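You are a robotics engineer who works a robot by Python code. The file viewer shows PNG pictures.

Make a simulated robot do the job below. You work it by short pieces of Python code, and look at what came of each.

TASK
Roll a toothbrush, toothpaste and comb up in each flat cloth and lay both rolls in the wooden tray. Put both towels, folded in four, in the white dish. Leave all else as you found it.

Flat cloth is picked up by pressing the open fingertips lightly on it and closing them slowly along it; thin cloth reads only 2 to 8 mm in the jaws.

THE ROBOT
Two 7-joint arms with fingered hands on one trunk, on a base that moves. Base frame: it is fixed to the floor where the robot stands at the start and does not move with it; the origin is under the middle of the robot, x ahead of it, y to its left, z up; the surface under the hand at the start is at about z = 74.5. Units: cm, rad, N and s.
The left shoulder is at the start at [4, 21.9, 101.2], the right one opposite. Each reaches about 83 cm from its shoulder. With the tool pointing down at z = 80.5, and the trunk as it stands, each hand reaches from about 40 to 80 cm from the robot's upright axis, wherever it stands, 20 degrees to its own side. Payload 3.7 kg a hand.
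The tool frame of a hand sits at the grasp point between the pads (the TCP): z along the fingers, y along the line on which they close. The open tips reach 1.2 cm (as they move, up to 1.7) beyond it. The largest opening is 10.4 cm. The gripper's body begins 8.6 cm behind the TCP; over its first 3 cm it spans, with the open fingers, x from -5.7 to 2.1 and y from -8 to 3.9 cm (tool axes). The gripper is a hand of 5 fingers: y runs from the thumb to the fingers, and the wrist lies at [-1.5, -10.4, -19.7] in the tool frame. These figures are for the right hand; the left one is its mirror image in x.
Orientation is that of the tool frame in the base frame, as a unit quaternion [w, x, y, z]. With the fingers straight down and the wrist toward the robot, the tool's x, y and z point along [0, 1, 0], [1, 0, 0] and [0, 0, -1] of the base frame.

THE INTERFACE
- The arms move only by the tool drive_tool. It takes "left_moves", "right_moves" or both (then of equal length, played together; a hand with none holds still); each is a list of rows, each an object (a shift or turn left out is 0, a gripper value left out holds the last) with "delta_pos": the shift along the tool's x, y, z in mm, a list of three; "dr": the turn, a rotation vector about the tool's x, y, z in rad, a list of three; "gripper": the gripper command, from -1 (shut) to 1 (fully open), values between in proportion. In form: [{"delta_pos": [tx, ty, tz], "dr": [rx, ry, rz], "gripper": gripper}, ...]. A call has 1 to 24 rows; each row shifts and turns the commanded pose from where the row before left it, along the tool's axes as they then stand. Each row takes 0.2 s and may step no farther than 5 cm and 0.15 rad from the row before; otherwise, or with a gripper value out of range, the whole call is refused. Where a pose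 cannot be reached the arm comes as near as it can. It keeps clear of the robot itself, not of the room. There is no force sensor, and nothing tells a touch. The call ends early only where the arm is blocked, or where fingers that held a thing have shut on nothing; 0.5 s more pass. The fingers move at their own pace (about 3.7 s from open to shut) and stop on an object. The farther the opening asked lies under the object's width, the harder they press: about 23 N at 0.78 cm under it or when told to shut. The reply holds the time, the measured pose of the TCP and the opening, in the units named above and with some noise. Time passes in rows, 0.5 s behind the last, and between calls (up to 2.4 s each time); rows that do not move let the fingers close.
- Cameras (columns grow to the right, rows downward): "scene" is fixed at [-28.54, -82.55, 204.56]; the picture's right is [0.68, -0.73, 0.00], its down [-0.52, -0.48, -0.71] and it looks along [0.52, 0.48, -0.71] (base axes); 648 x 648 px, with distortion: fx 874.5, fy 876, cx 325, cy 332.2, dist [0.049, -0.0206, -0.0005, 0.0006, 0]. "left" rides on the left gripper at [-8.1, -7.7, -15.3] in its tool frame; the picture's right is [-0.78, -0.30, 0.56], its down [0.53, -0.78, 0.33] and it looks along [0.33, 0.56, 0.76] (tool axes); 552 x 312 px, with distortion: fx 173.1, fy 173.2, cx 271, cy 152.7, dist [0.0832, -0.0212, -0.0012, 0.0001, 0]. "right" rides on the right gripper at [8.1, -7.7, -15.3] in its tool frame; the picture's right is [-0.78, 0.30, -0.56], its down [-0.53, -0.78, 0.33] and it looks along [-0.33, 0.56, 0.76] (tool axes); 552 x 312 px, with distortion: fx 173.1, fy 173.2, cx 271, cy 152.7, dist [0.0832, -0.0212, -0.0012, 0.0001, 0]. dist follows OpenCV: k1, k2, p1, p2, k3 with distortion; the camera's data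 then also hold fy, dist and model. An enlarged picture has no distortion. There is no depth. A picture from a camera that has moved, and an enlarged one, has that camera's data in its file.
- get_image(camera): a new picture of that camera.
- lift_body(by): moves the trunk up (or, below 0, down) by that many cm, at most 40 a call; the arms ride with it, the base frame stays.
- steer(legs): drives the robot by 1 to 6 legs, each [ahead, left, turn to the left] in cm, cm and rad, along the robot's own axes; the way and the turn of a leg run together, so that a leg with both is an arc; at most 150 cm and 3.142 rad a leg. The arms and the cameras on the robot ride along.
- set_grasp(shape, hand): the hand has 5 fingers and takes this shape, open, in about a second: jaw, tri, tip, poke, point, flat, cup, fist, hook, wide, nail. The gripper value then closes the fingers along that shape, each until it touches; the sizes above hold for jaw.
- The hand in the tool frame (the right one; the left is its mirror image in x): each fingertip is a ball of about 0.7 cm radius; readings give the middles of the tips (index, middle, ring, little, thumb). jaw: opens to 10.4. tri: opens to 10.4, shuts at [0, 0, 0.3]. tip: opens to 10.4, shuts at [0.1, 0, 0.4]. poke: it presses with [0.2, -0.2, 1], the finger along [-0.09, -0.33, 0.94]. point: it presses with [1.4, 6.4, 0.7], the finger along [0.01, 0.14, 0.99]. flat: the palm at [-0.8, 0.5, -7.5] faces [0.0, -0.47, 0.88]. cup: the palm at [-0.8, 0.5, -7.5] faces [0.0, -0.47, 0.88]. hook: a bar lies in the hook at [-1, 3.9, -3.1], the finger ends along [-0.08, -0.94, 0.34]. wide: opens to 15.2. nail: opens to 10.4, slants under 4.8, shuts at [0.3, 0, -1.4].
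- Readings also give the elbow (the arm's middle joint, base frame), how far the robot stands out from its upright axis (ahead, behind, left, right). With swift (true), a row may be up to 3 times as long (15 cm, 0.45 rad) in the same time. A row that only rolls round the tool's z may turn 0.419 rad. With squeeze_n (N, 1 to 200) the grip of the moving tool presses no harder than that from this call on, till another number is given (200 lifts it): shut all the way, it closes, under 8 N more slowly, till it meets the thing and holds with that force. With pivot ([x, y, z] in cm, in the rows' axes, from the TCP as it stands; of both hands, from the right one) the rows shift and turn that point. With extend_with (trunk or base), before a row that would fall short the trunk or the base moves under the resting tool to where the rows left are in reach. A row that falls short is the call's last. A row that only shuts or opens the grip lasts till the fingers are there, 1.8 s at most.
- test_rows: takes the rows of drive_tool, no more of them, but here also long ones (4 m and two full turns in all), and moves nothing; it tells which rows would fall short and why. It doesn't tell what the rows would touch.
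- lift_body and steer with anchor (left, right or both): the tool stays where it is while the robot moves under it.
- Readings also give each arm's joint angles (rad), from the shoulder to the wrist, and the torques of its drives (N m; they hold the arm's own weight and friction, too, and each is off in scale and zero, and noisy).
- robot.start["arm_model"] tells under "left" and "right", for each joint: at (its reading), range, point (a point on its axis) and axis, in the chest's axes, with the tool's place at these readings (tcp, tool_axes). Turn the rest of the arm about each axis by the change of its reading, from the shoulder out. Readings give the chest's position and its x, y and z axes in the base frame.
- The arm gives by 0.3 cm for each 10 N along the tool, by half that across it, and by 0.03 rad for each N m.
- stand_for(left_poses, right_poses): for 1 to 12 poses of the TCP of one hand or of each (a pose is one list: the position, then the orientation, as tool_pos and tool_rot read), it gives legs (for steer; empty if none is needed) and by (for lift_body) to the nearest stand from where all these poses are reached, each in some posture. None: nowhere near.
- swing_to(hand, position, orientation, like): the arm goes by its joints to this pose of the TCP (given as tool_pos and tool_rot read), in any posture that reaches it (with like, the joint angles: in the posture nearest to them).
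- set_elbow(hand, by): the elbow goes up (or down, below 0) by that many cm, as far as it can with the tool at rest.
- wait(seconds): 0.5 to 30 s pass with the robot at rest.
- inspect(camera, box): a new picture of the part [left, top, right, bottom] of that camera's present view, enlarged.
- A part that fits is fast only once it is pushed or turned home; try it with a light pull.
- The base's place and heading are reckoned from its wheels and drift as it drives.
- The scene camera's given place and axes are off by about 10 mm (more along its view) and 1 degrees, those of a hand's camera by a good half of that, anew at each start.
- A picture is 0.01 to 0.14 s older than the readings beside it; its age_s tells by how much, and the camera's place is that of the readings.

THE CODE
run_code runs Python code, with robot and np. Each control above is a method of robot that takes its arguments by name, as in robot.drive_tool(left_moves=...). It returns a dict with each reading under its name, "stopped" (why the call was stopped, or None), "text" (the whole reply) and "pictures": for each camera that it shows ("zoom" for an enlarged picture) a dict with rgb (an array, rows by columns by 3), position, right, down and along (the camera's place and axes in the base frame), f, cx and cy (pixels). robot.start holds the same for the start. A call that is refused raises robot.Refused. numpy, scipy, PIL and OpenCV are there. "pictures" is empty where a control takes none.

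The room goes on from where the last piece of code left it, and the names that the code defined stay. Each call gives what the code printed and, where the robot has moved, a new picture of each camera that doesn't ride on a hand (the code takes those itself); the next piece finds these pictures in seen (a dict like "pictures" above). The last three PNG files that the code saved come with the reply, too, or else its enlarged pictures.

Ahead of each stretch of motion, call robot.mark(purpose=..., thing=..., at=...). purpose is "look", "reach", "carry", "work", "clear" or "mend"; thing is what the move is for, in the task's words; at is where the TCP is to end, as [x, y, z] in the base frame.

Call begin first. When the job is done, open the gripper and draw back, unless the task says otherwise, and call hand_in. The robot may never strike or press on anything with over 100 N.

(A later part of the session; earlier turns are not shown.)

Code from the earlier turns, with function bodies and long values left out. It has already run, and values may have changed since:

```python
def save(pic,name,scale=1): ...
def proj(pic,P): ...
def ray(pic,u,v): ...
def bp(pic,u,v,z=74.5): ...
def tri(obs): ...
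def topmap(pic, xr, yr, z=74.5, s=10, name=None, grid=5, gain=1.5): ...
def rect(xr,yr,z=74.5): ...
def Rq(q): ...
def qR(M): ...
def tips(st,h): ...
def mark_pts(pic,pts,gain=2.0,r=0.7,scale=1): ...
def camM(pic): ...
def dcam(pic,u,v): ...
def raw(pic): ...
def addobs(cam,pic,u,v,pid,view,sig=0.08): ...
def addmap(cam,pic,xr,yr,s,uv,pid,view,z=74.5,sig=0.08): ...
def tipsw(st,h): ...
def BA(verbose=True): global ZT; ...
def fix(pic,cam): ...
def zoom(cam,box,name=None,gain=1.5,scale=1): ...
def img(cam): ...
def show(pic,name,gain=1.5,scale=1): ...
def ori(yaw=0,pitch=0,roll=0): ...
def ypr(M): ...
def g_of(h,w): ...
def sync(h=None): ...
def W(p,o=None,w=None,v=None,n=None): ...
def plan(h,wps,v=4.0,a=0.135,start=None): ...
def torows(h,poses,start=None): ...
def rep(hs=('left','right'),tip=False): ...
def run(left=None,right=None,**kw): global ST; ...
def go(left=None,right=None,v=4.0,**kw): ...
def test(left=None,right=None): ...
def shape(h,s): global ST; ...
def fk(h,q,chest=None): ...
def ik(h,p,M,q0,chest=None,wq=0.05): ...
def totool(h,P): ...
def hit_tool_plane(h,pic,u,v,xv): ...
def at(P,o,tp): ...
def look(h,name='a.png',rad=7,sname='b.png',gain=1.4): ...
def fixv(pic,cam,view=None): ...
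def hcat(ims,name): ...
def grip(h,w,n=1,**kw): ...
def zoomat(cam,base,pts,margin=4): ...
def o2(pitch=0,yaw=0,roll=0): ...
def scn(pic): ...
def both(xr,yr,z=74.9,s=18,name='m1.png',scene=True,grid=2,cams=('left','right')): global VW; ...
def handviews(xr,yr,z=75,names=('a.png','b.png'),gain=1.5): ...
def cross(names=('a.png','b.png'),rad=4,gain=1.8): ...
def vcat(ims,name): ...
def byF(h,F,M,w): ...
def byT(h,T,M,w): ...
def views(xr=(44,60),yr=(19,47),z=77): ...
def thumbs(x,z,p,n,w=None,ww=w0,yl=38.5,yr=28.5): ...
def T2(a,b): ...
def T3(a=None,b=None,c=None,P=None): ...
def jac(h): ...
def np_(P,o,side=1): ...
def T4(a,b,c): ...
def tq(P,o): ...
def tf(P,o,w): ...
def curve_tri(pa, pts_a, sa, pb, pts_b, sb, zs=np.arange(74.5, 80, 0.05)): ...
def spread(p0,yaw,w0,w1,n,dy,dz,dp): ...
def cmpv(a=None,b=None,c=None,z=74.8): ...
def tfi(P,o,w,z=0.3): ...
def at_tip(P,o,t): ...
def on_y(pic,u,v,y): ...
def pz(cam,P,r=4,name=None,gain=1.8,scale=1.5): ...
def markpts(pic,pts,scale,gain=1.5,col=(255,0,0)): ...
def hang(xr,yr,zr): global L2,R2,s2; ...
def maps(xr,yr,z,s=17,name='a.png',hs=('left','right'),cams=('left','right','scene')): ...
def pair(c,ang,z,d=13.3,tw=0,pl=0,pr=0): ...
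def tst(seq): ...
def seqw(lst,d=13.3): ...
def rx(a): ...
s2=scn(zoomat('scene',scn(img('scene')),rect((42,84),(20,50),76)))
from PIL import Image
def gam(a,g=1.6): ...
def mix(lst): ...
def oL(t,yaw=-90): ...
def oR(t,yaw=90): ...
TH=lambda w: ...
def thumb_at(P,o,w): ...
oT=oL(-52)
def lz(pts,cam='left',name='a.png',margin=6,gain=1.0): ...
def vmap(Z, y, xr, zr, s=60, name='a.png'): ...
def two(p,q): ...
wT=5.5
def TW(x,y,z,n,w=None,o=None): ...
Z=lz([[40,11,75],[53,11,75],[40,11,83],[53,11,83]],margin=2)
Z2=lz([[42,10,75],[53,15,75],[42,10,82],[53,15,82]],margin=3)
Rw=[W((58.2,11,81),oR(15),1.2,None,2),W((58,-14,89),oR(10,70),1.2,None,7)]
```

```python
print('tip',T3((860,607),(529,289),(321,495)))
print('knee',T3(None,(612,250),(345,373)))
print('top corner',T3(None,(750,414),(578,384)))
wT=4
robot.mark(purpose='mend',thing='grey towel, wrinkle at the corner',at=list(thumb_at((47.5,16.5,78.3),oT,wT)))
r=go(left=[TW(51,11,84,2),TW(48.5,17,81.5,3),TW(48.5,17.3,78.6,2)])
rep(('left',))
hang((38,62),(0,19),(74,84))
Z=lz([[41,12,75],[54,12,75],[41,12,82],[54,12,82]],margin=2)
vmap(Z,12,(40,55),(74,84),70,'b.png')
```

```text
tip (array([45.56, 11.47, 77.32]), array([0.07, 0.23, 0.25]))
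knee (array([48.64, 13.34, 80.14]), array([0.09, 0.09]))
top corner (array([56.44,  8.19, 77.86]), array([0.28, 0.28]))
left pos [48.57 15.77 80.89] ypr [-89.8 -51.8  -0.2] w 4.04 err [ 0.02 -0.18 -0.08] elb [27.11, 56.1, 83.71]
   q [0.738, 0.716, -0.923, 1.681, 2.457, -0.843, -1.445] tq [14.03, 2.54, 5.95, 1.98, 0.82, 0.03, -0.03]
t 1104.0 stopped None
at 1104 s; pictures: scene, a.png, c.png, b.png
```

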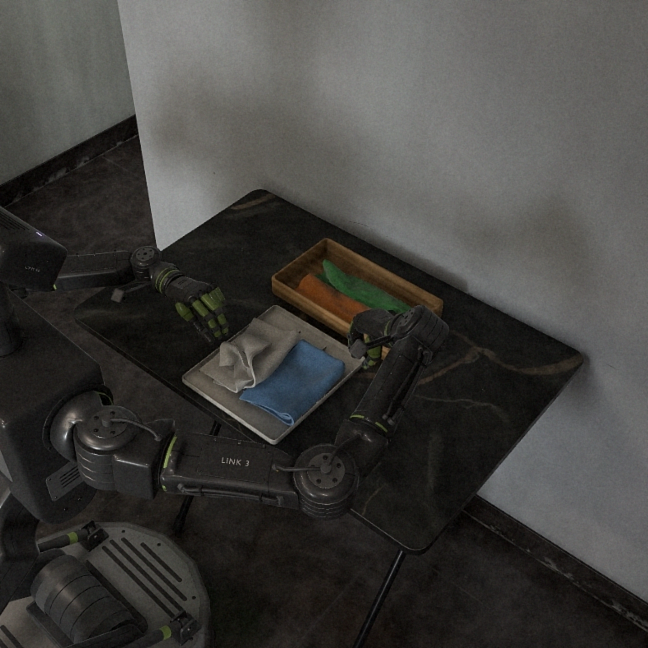

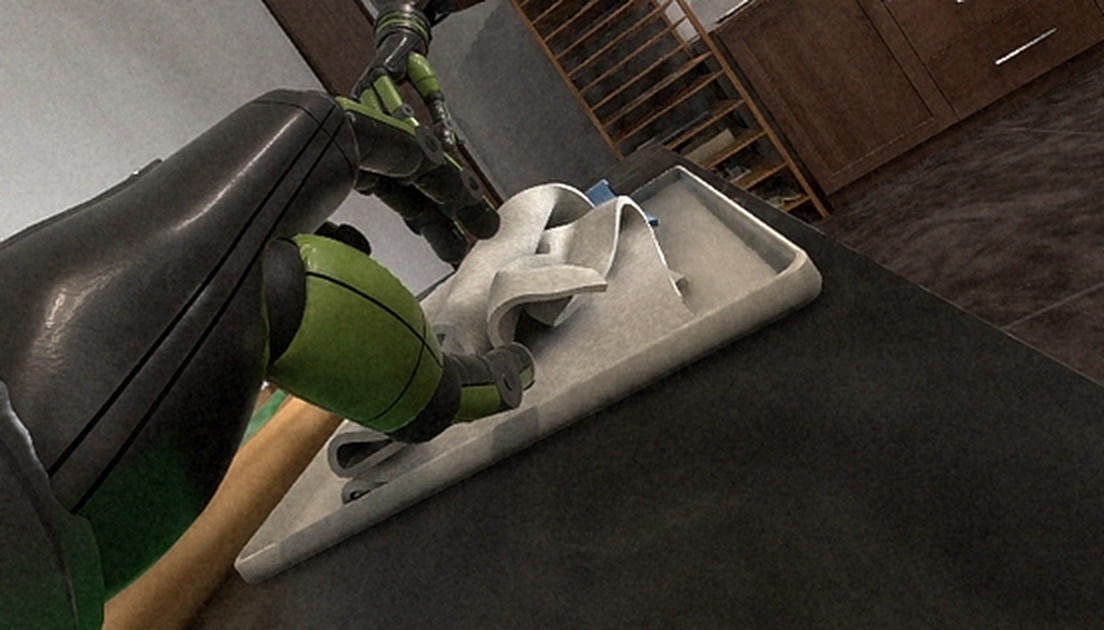

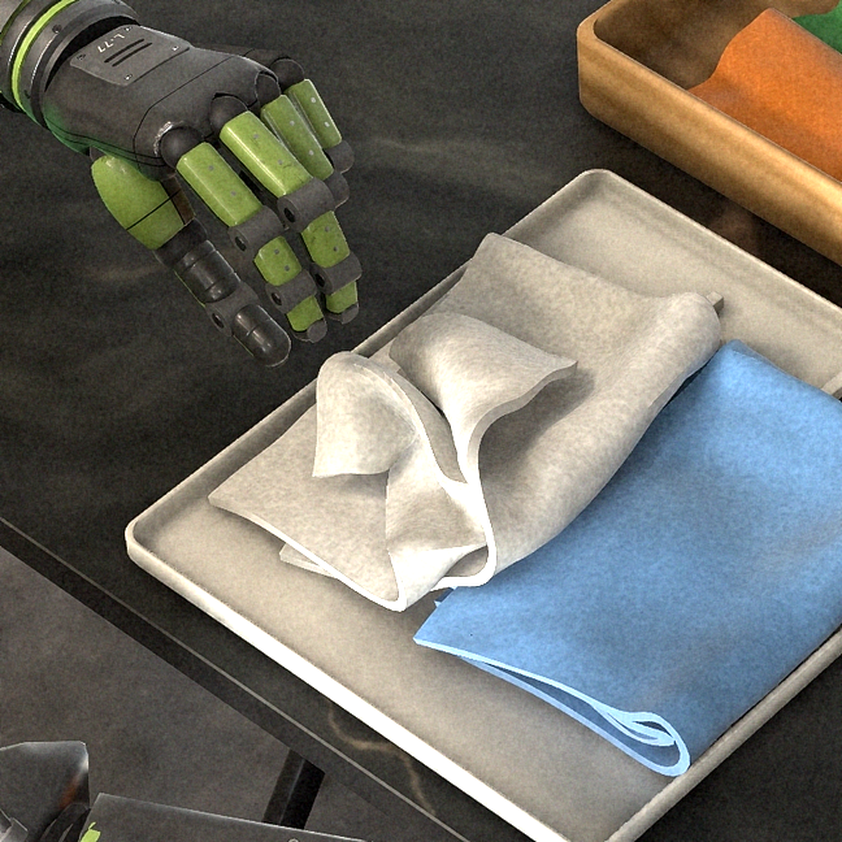

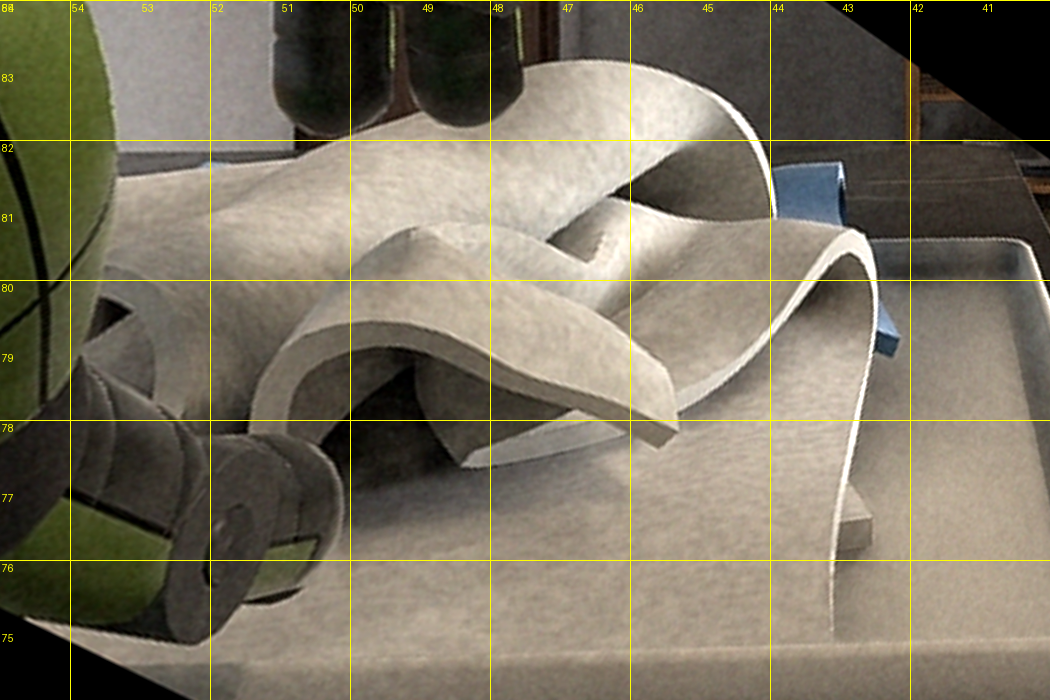

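```python
r=go(left=[TW(47.6,14.3,77.4,3),TW(47.1,11.2,77.1,4)])
rep(('left',))
Z=lz([[41,12,75],[54,12,75],[41,12,82],[54,12,82]],margin=2)
vmap(Z,11.5,(40,55),(74,84),70,'b.png')
```

```text
left pos [47.12  9.69 79.39] ypr [-89.8 -51.7  -0.2] w 4.05 err [-0.03 -0.16 -0.08] elb [28.6, 53.18, 82.21]
   q [0.749, 0.606, -1.016, 1.703, 2.368, -0.702, -1.414] tq [13.45, 2.0, 6.0, 2.85, 0.82, 0.15, -0.1]
t 1105.8 stopped None
at 1106 s; pictures: scene, b.png
```

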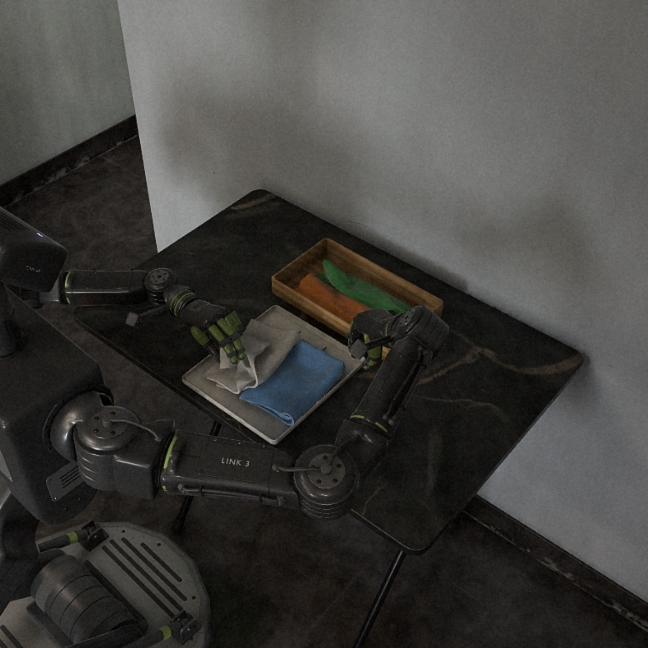

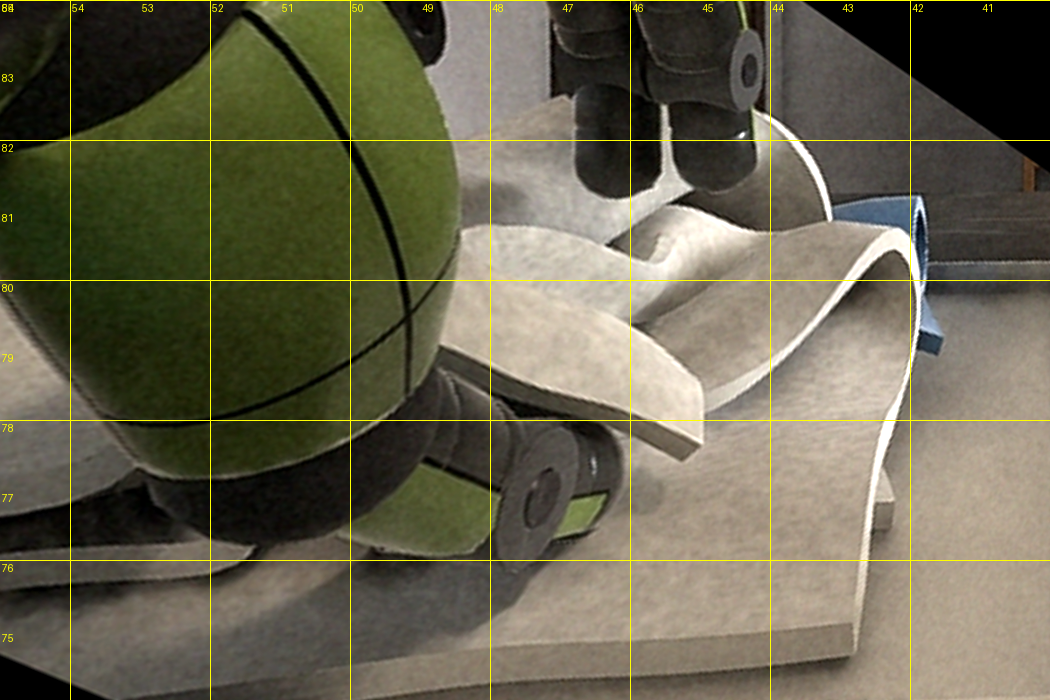

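```python
r=go(left=[TW(47.0,10.8,77.4,3,w=2.6),TW(47.0,10.8,77.6,4,w=0.0),TW(47.0,10.8,77.6,3,w=0.0)],squeeze_n=8)
rep(('left',))
hang((38,62),(0,19),(74,84))
Z=lz([[41,12,75],[54,12,75],[41,12,82],[54,12,82]],margin=2)
vmap(Z,11,(40,55),(74,84),70,'b.png')
```

```text
left pos [47.02 10.56 78.3 ] ypr [-89.8 -51.8  -0.2] w 0.0 err [-0.03 -0.13 -0.09] elb [27.81, 53.5, 81.7]
   q [0.716, 0.614, -0.997, 1.689, 2.377, -0.73, -1.45] tq [13.56, 1.95, 5.9, 2.64, 0.76, 0.12, -0.05]
t 1108.7 stopped None
at 1109 s; pictures: scene, a.png, c.png, b.png
```

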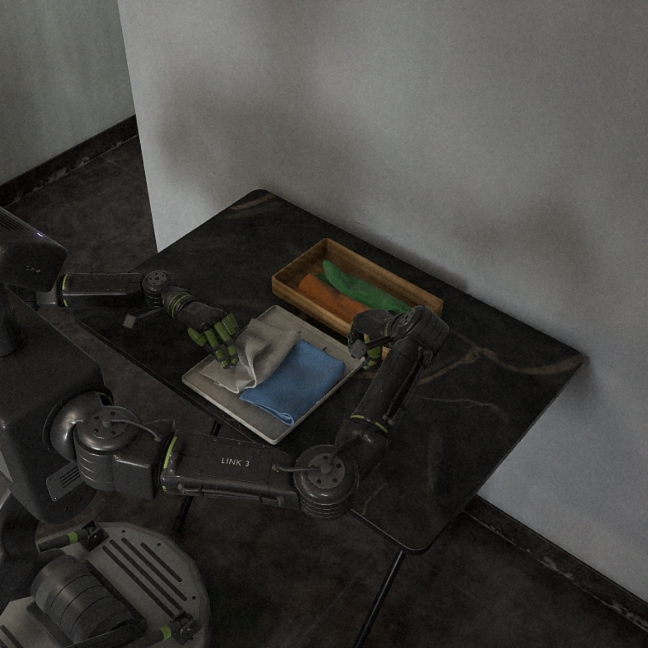

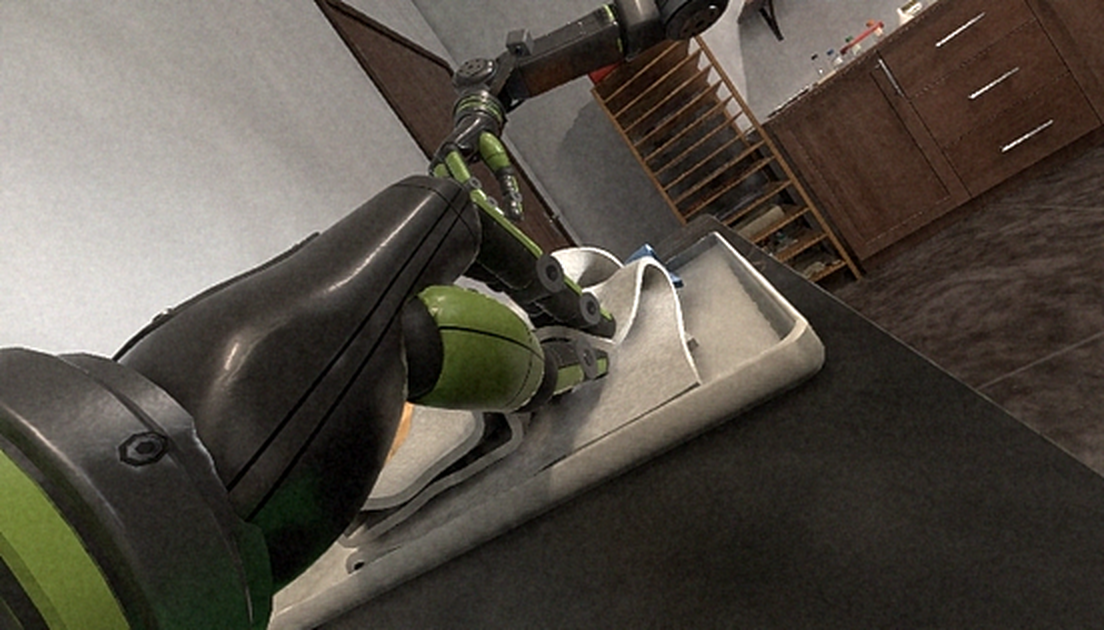

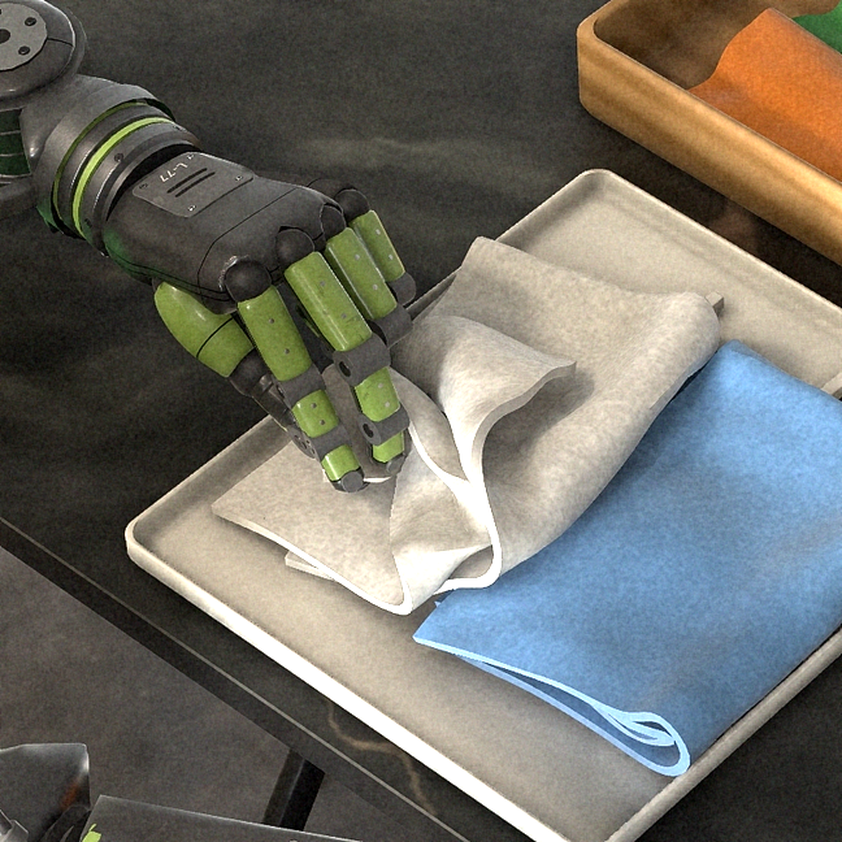

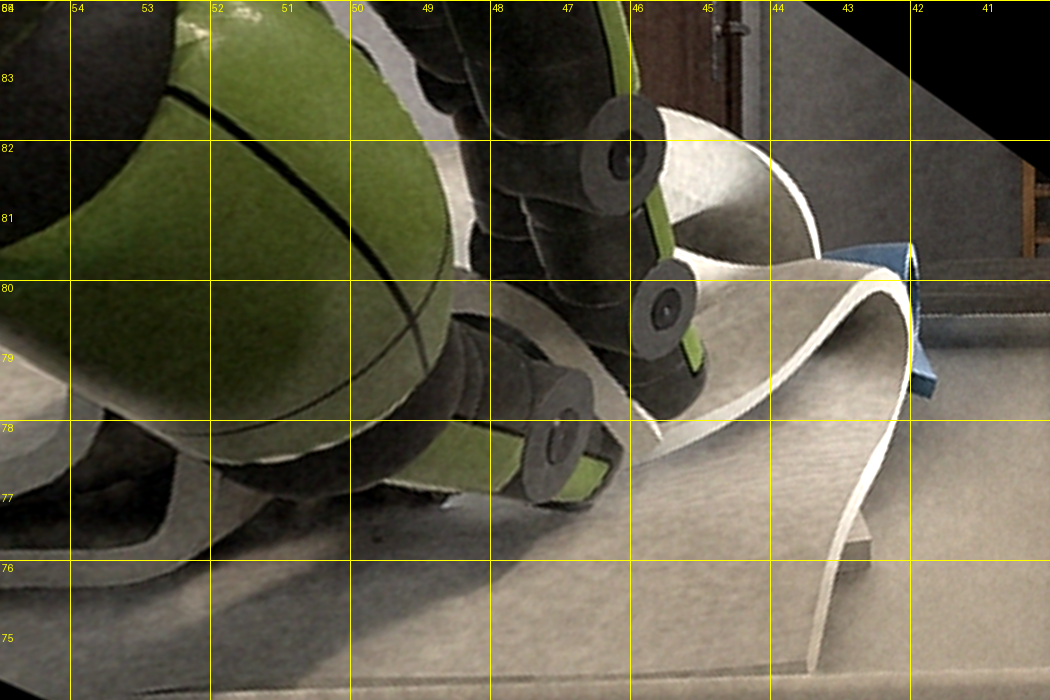

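```python
r=go(left=[TW(46.3,12.3,79,3,w=0),TW(44.6,15,79.6,4,w=0)])
rep(('left',))
hang((38,62),(0,19),(74,84))
```

```text
left pos [44.6  14.73 80.4 ] ypr [-89.8 -51.8  -0.1] w 0.0 err [-0.05 -0.16  0.01] elb [25.18, 57.4, 83.53]
   q [0.674, 0.77, -0.946, 1.836, 2.431, -0.737, -1.438] tq [12.02, 3.3, 6.05, 2.14, 0.87, 0.02, -0.09]
t 1110.5 stopped None
at 1111 s; pictures: scene, a.png, b.png, c.png
```

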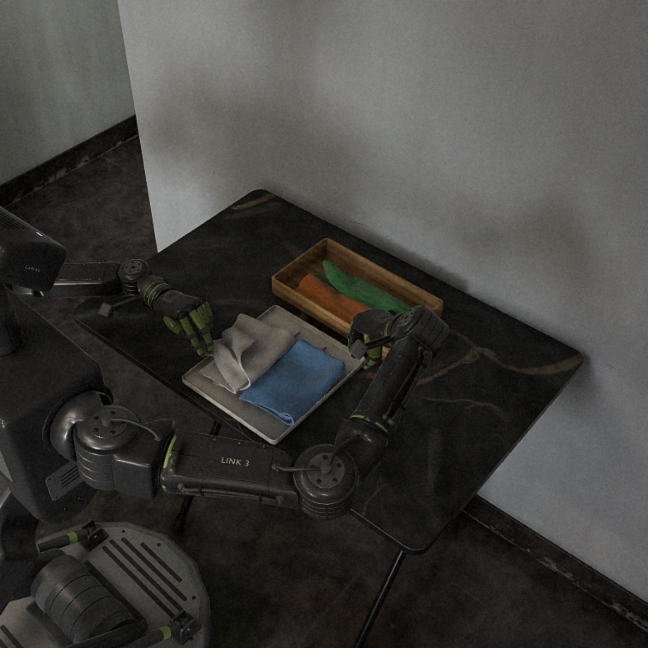

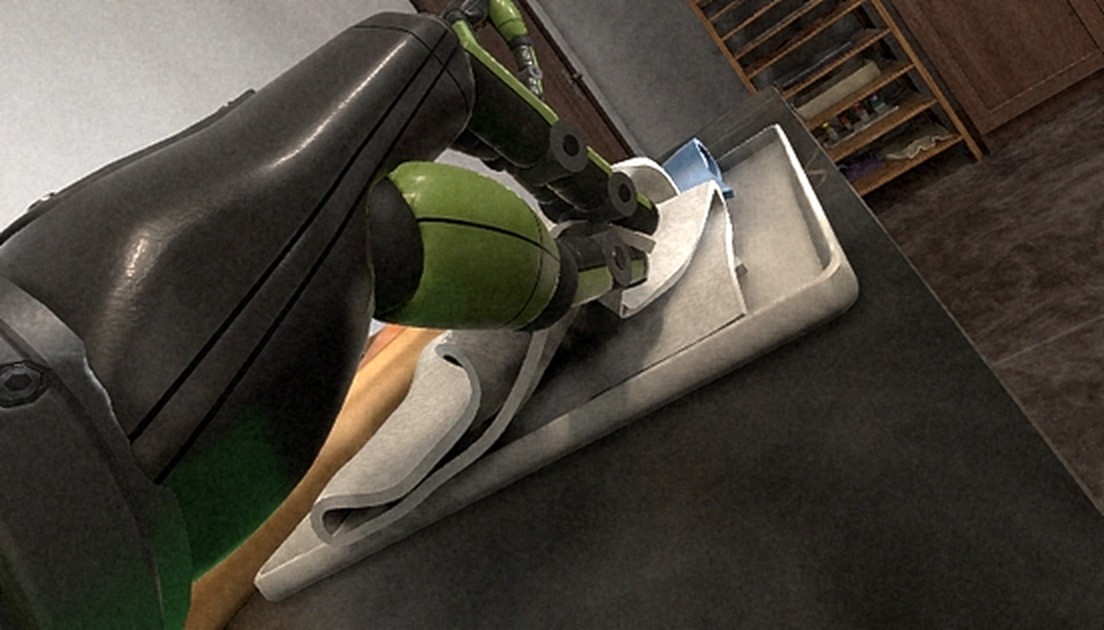

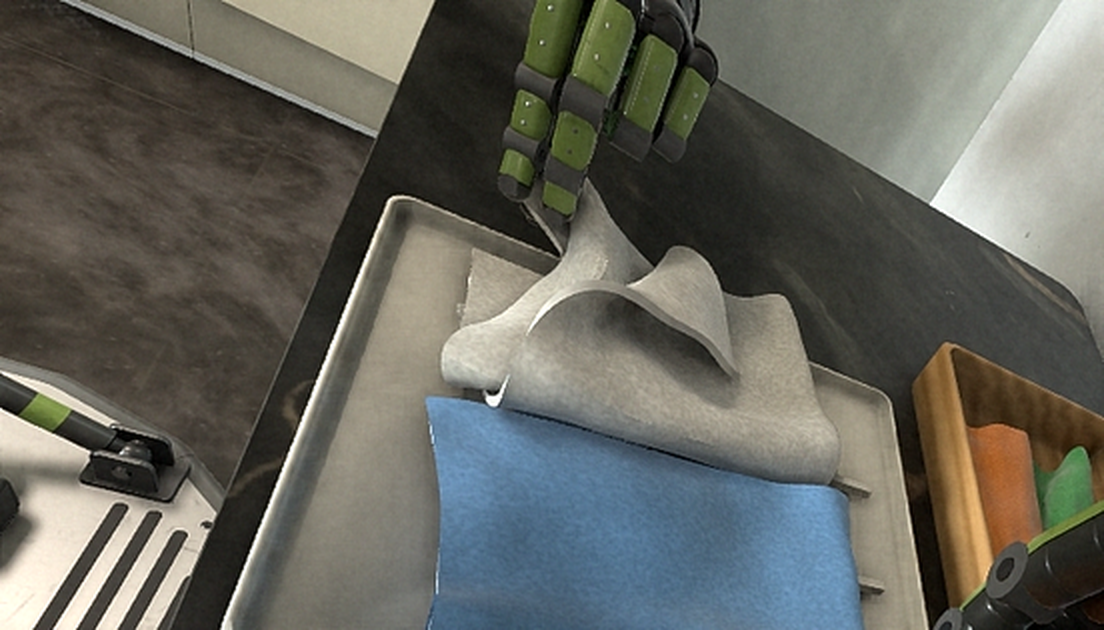

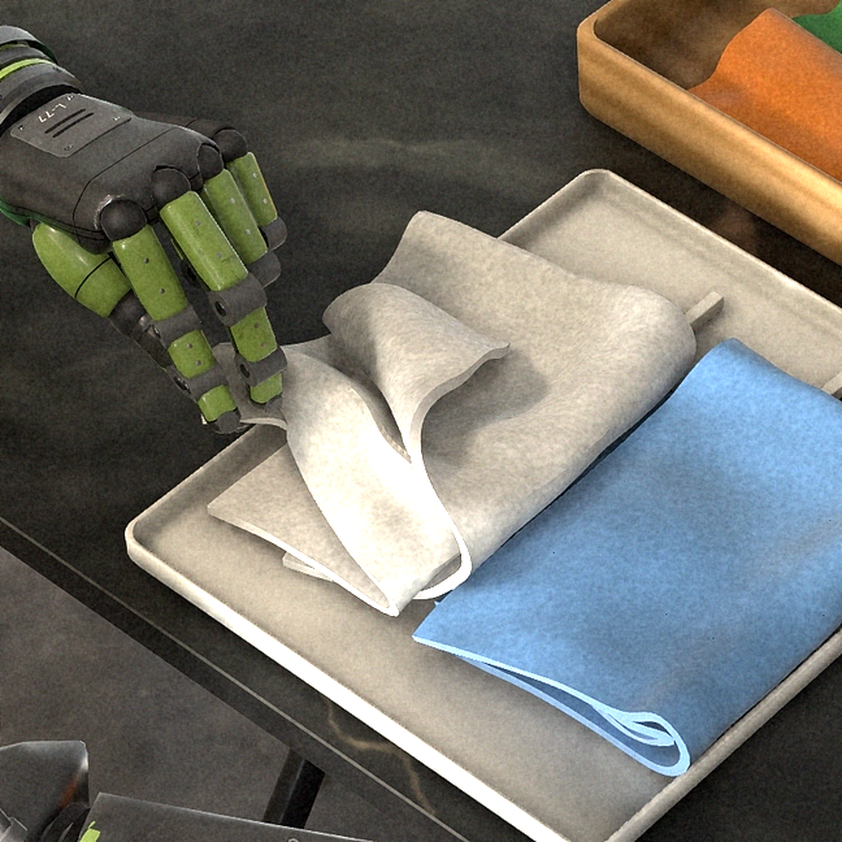

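```python
print('far corner',T3((322,520),(785,296),(420,212)))
print('kink',T3((622,316),None,(288,430)), T3(None,(560,256),(288,428)))
print('top corner',T3(None,(735,375),(509,345)))
print('inner fold',T3((716,183),None,(396,610)))
print('3rd corner',T3((746,314),(473,249),(208,510)))
maps((38,66),(0,21),77,26,'a.png',('left',),('right','scene'))
Z=lz([[41,13,75],[54,13,75],[41,13,82],[54,13,82]],margin=2)
vmap(Z,13,(40,55),(74,84),70,'b.png')
```

```text
far corner (array([57.88, 18.81, 78.13]), array([0.11, 0.24, 0.17]))
kink (array([46.37, 14.  , 77.46]), array([0.14, 0.14])) (array([46.22, 13.87, 77.84]), array([0.16, 0.16]))
top corner (array([55.34, 10.85, 77.72]), array([0.1, 0.1]))
inner fold (array([43.04,  4.1 , 77.55]), array([0.34, 0.34]))
3rd corner (array([42.5 , 14.49, 75.71]), array([0.07, 0.25, 0.27]))
at 1111 s; pictures: a.png, b.png
```

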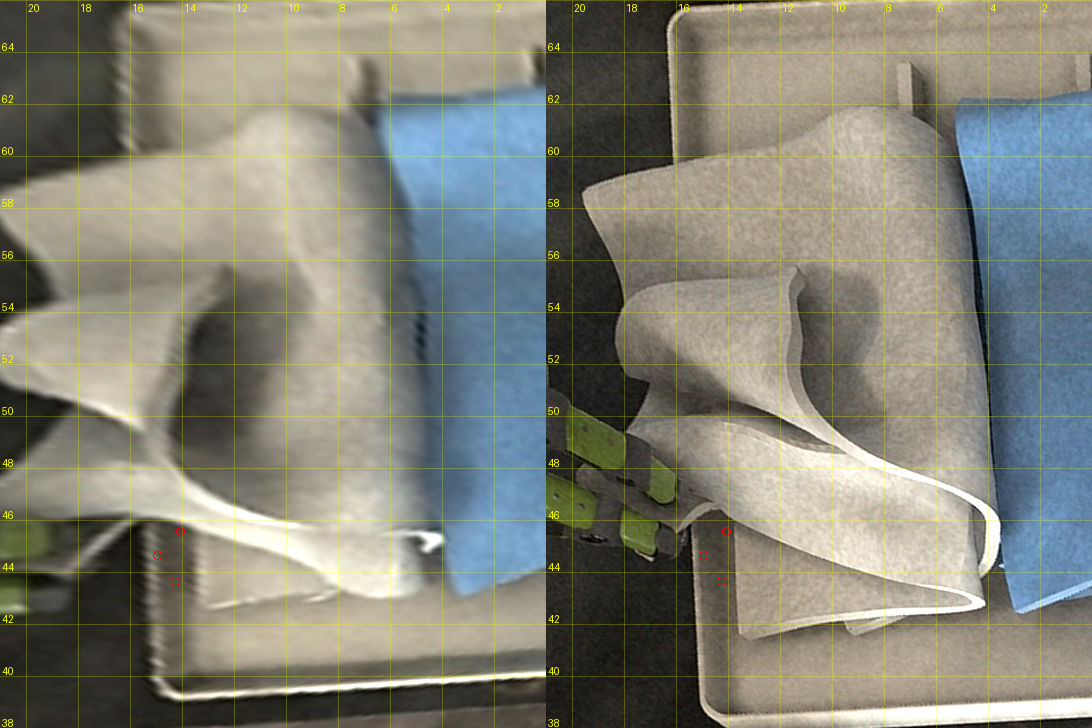

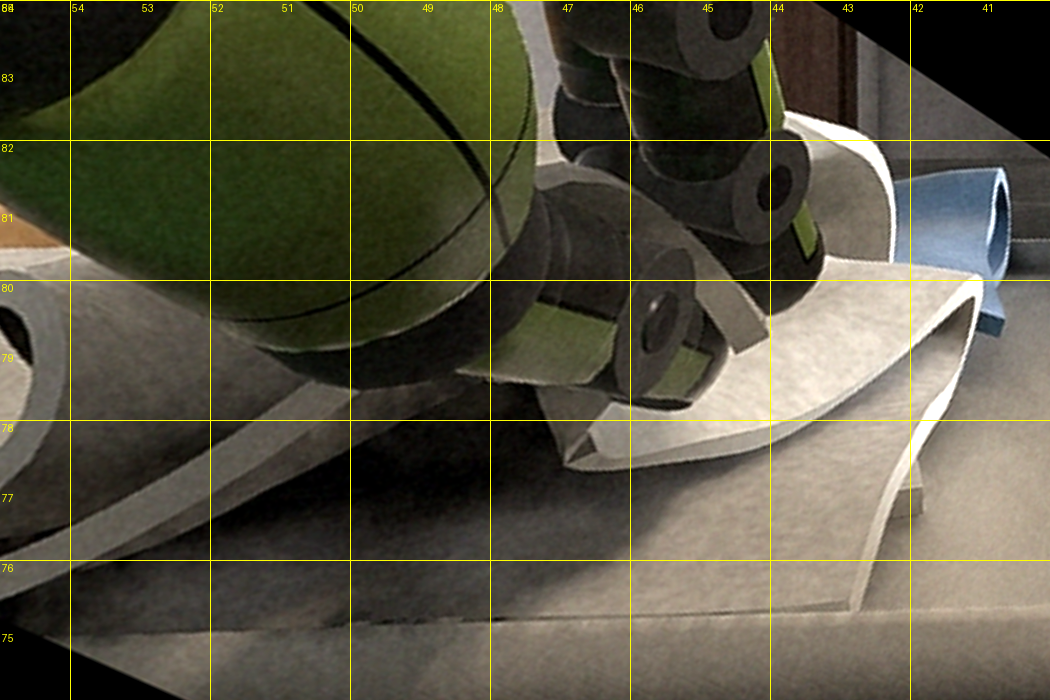

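```python
Rw=[W((58.3,4,87),oR(15),1.2,None,6),W((58.3,12.3,80.5),oR(12),1.2,None,3),W((58.3,12.3,77.15),oR(12),1.2,None,4)]
r=go(right=Rw)
oT2=oL(-52,-90)
from scipy.spatial.transform import Rotation as Rot
Rz=lambda d: Rot.from_euler('z',d,degrees=True).as_matrix()
for d in (-15,-25,-35):
    print(d); test([TW(42.3,15,79,5,w=0,o=Rz(d)@oT)],None)
rep()
```

```text
-15
every row is in reach
left fingertips at the last pose, as now bent (base frame): [[41.2, 14.6, 79.6], [42.9, 13.8, 79.8], [46.1, 19.4, 83.4], [47.4, 19.5, 83.7], [42.4, 14.9, 78.9]]
-25
every row is in reach
left fingertips at the last pose, as now bent (base frame): [[41.1, 14.8, 79.6], [42.7, 13.7, 79.8], [46.8, 18.7, 83.4], [48.0, 18.5, 83.7], [42.4, 14.9, 78.8]]
-35
every row is in reach
left fingertips at the last pose, as now bent (base frame): [[41.1, 15.0, 79.6], [42.5, 13.7, 79.8], [47.4, 17.8, 83.4], [48.6, 17.5, 83.7], [42.3, 14.8, 78.9]]
left pos [44.6  14.79 80.37] ypr [-89.8 -51.8  -0.2] w 0.0 err [-0.05 -0.1  -0.02] elb [25.21, 57.51, 83.39]
   q [0.677, 0.771, -0.948, 1.84, 2.431, -0.737, -1.433] tq [12.3, 2.76, 5.92, 2.0, 0.82, 0.05, -0.06]
right pos [58.32 12.28 77.42] ypr [ 90.2 -12.4  -0. ] w 1.38 err [ 0.02 -0.02  0.27] elb [37.4, -21.11, 93.99]
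   q [1.299, 0.513, -1.332, 1.311, 2.002, -1.044, -0.986] tq [19.98, -0.96, 5.25, 1.46, 0.34, 0.25, 0.1]
t 1113.5 stopped None
at 1114 s; pictures: scene
```

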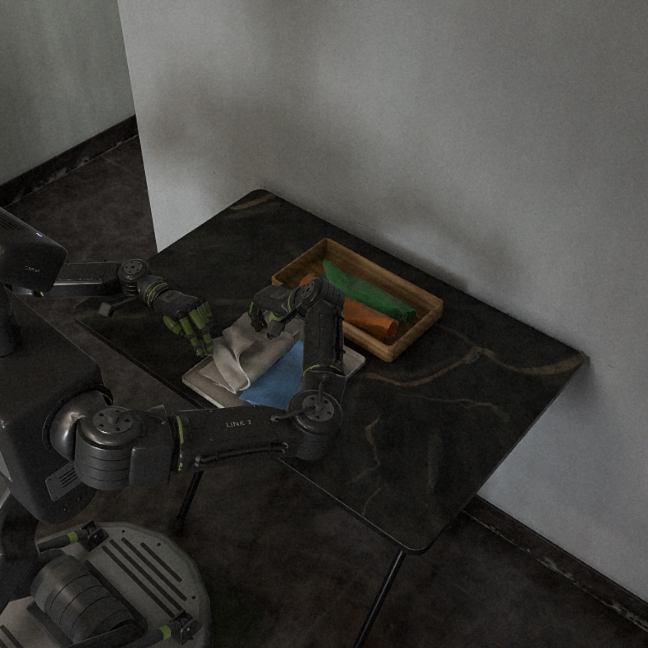

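```python
oT2=Rz(-35)@oT
r=go(left=[TW(43.4,15.4,78.8,6,w=0,o=oT2)])
rep()
hang((38,62),(0,21),(74,84))
```

```text
left pos [43.21 15.24 79.6 ] ypr [-124.7  -52.    -0.6] w 0.0 err [-0.08 -0.06  0.01] elb [33.1, 49.38, 84.6]
   q [0.918, 0.469, -1.052, 1.306, 2.525, -1.508, -1.56] tq [16.2, 1.47, 5.38, 2.18, 1.14, 0.01, 0.0]
right pos [58.32 12.3  77.45] ypr [ 90.2 -12.4   0.1] w 1.2 err [0.02 0.   0.3 ] elb [37.3, -21.12, 94.19]
   q [1.297, 0.511, -1.333, 1.311, 2.0, -1.042, -0.986] tq [20.11, 0.74, 4.85, 1.8, 0.23, 0.38, 0.11]
t 1115.4 stopped None
at 1115 s; pictures: scene, a.png, b.png, c.png
```

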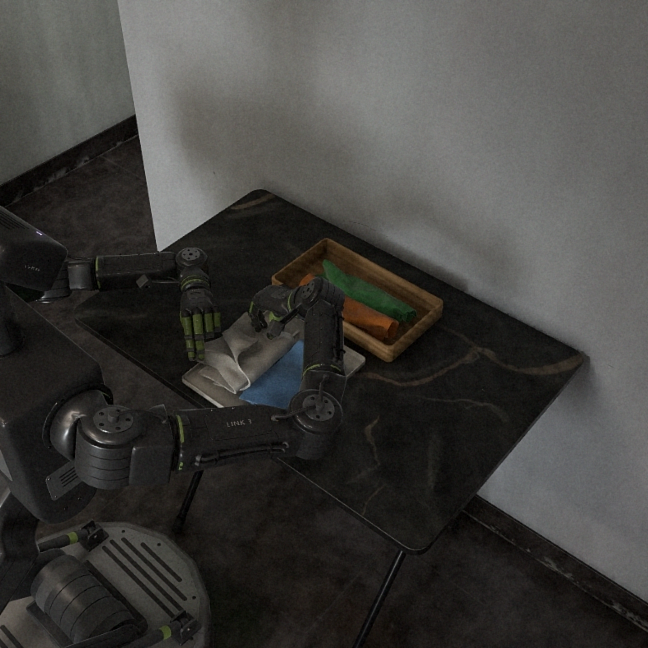

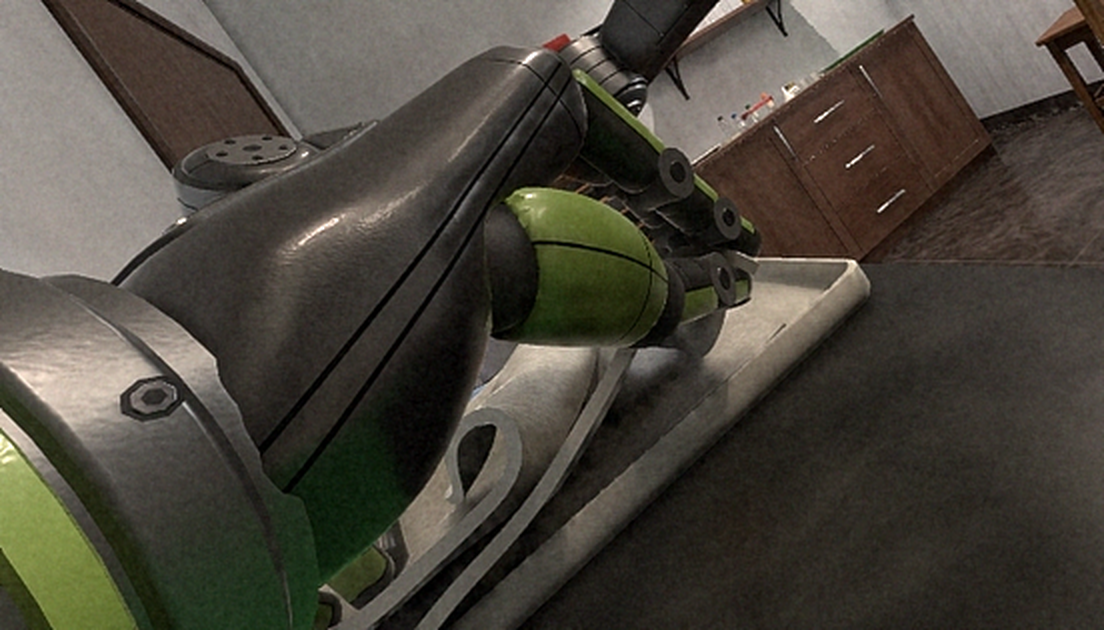

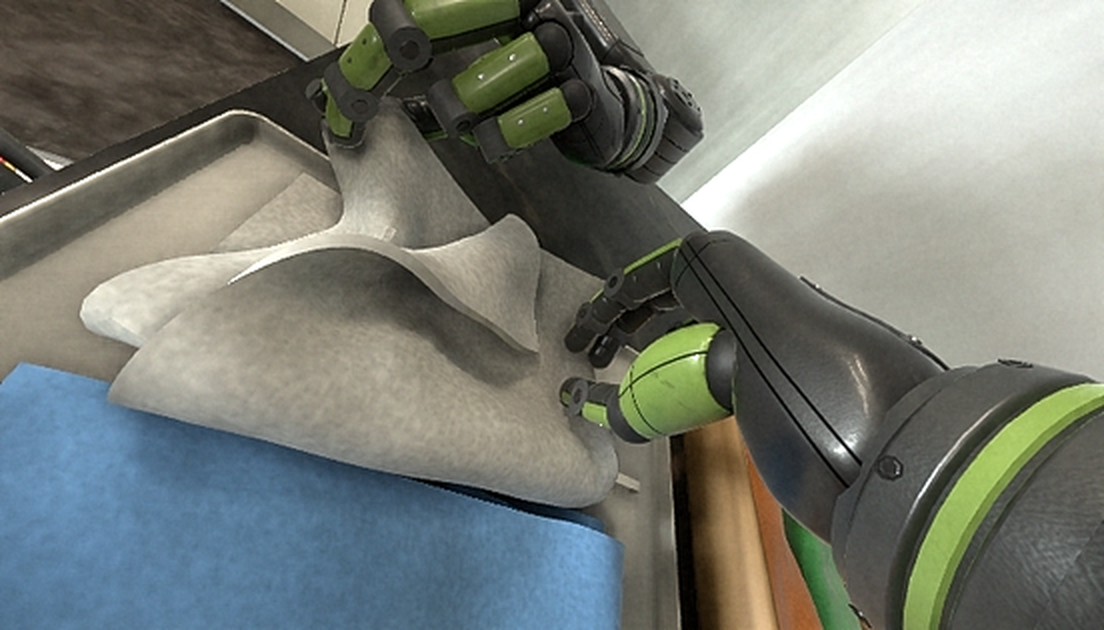

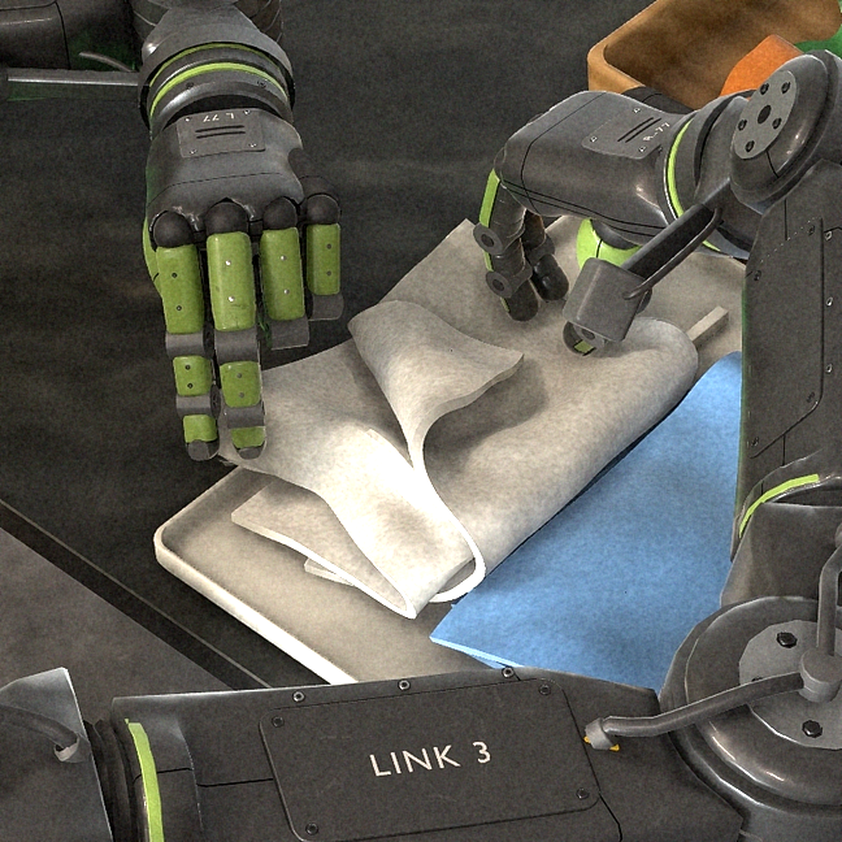

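```python
r=go(left=[TW(42.8,16.6,78.0,4,w=0,o=oT2)],right=[W((58.3,12.3,77.35),oR(12),1.2,None,4)])
oT3=Rz(-15)@oT
r=go(left=[TW(42.8,16.6,78.0,5,w=3,o=oT2),TW(42.3,20,77.8,3,w=4,o=oT2),TW(47,24,80.5,5,w=4,o=oT)])
rep()
hang((36,62),(0,22),(74,84))
```

```text
left pos [46.96 22.43 82.75] ypr [-89.9 -51.8  -0.4] w 3.9 err [-0.09 -0.22 -0.12] elb [23.59, 59.9, 85.19]
   q [0.658, 0.871, -0.789, 1.742, 2.529, -0.963, -1.447] tq [11.84, 4.6, 5.69, 2.0, 0.94, 0.14, -0.05]
right pos [58.31 12.33 77.55] ypr [ 90.2 -12.4   0.1] w 1.33 err [0.01 0.03 0.2 ] elb [37.4, -21.09, 94.1]
   q [1.299, 0.511, -1.332, 1.311, 2.0, -1.044, -0.984] tq [21.07, 0.13, 5.29, 1.75, 0.46, 0.37, 0.14]
t 1120.3 stopped None
at 1120 s; pictures: scene, a.png, b.png, c.png
```

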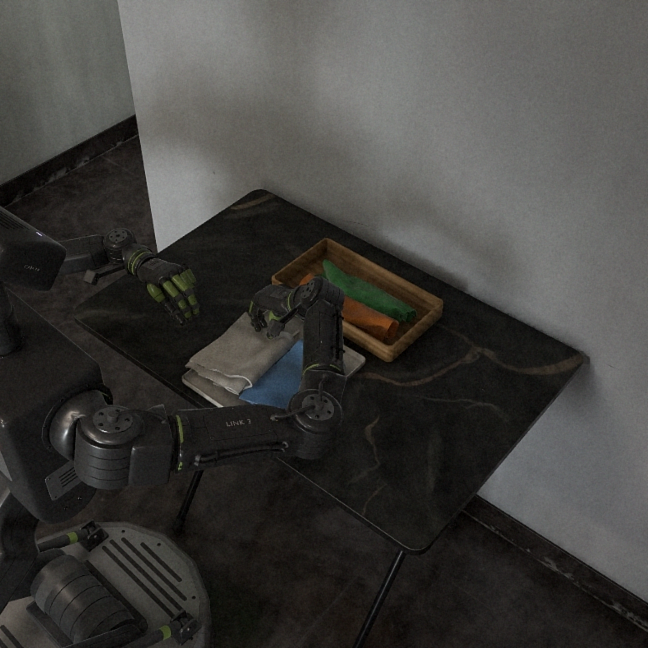

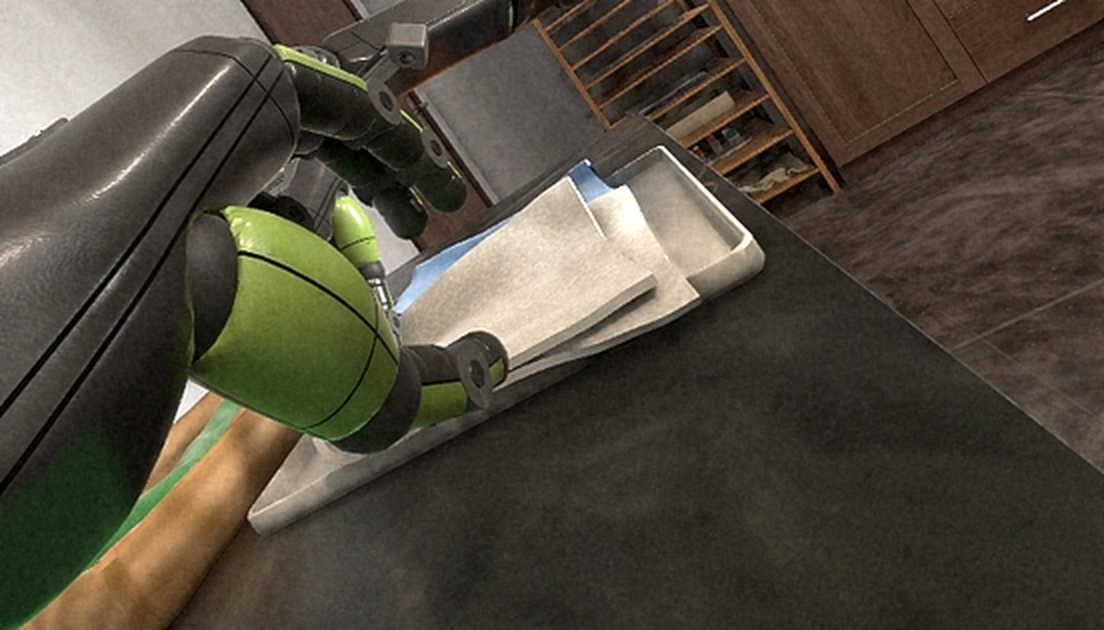

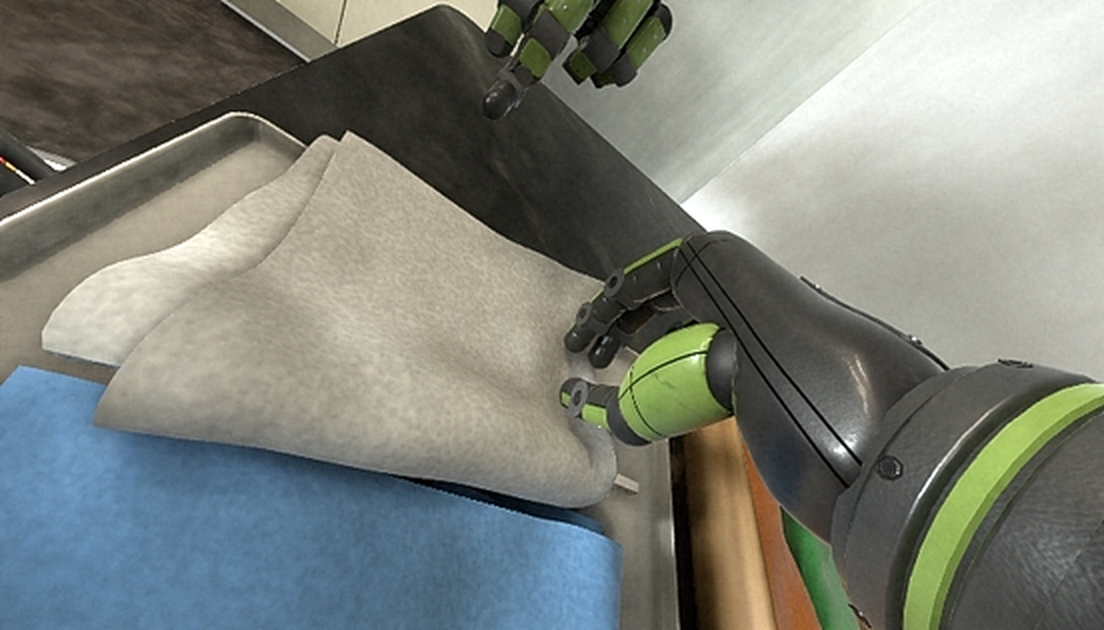

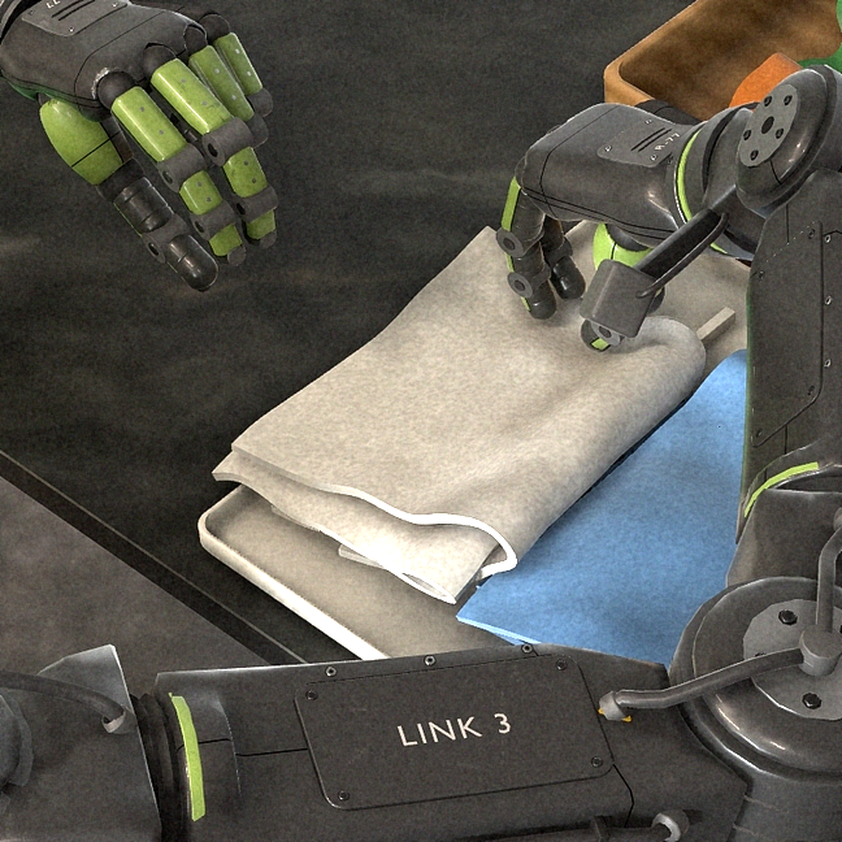

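```python
for nm,a,b,c in (('top',(653,273),(347,131),(231,445)),('2nd',(700,296),(327,135),(213,473)),('3rd',None,None,(272,507)),('inner fold',(626,187),(42,345),(452,600)),('outer fold',(570,178),(95,422),(514,563)),('dish corner',(762,255),(240,113),(200,522))):
    if a is None: continue
    print(nm,T3(a,b,c))
print('3rd',bp(s2,np.array([272,507])/1.3,75.7) if False else '')
maps((36,66),(-2,22),76.0,26,'a.png',('left',),('right','scene'))
Z=lz([[39,3,75],[47,3,75],[39,19,78],[47,19,78]],cam='scene',margin=2)
Image.fromarray(np.clip(Z['rgb']*1.2,0,255).astype('uint8')).resize((1000,1000),Image.LANCZOS).save('b.png')
```

```text
top (array([42.54, 17.08, 77.48]), array([0.1 , 0.2 , 0.25]))
2nd (array([41.59, 17.49, 76.12]), array([0.05, 0.22, 0.23]))
inner fold (array([43.1 ,  3.87, 77.52]), array([0.36, 0.46, 0.48]))
outer fold (array([45.6 ,  2.44, 79.33]), array([0.54, 0.54, 0.75]))
dish corner (array([39.11, 15.77, 75.84]), array([0.14, 0.14, 0.18]))
3rd
at 1120 s; pictures: a.png, b.png
```

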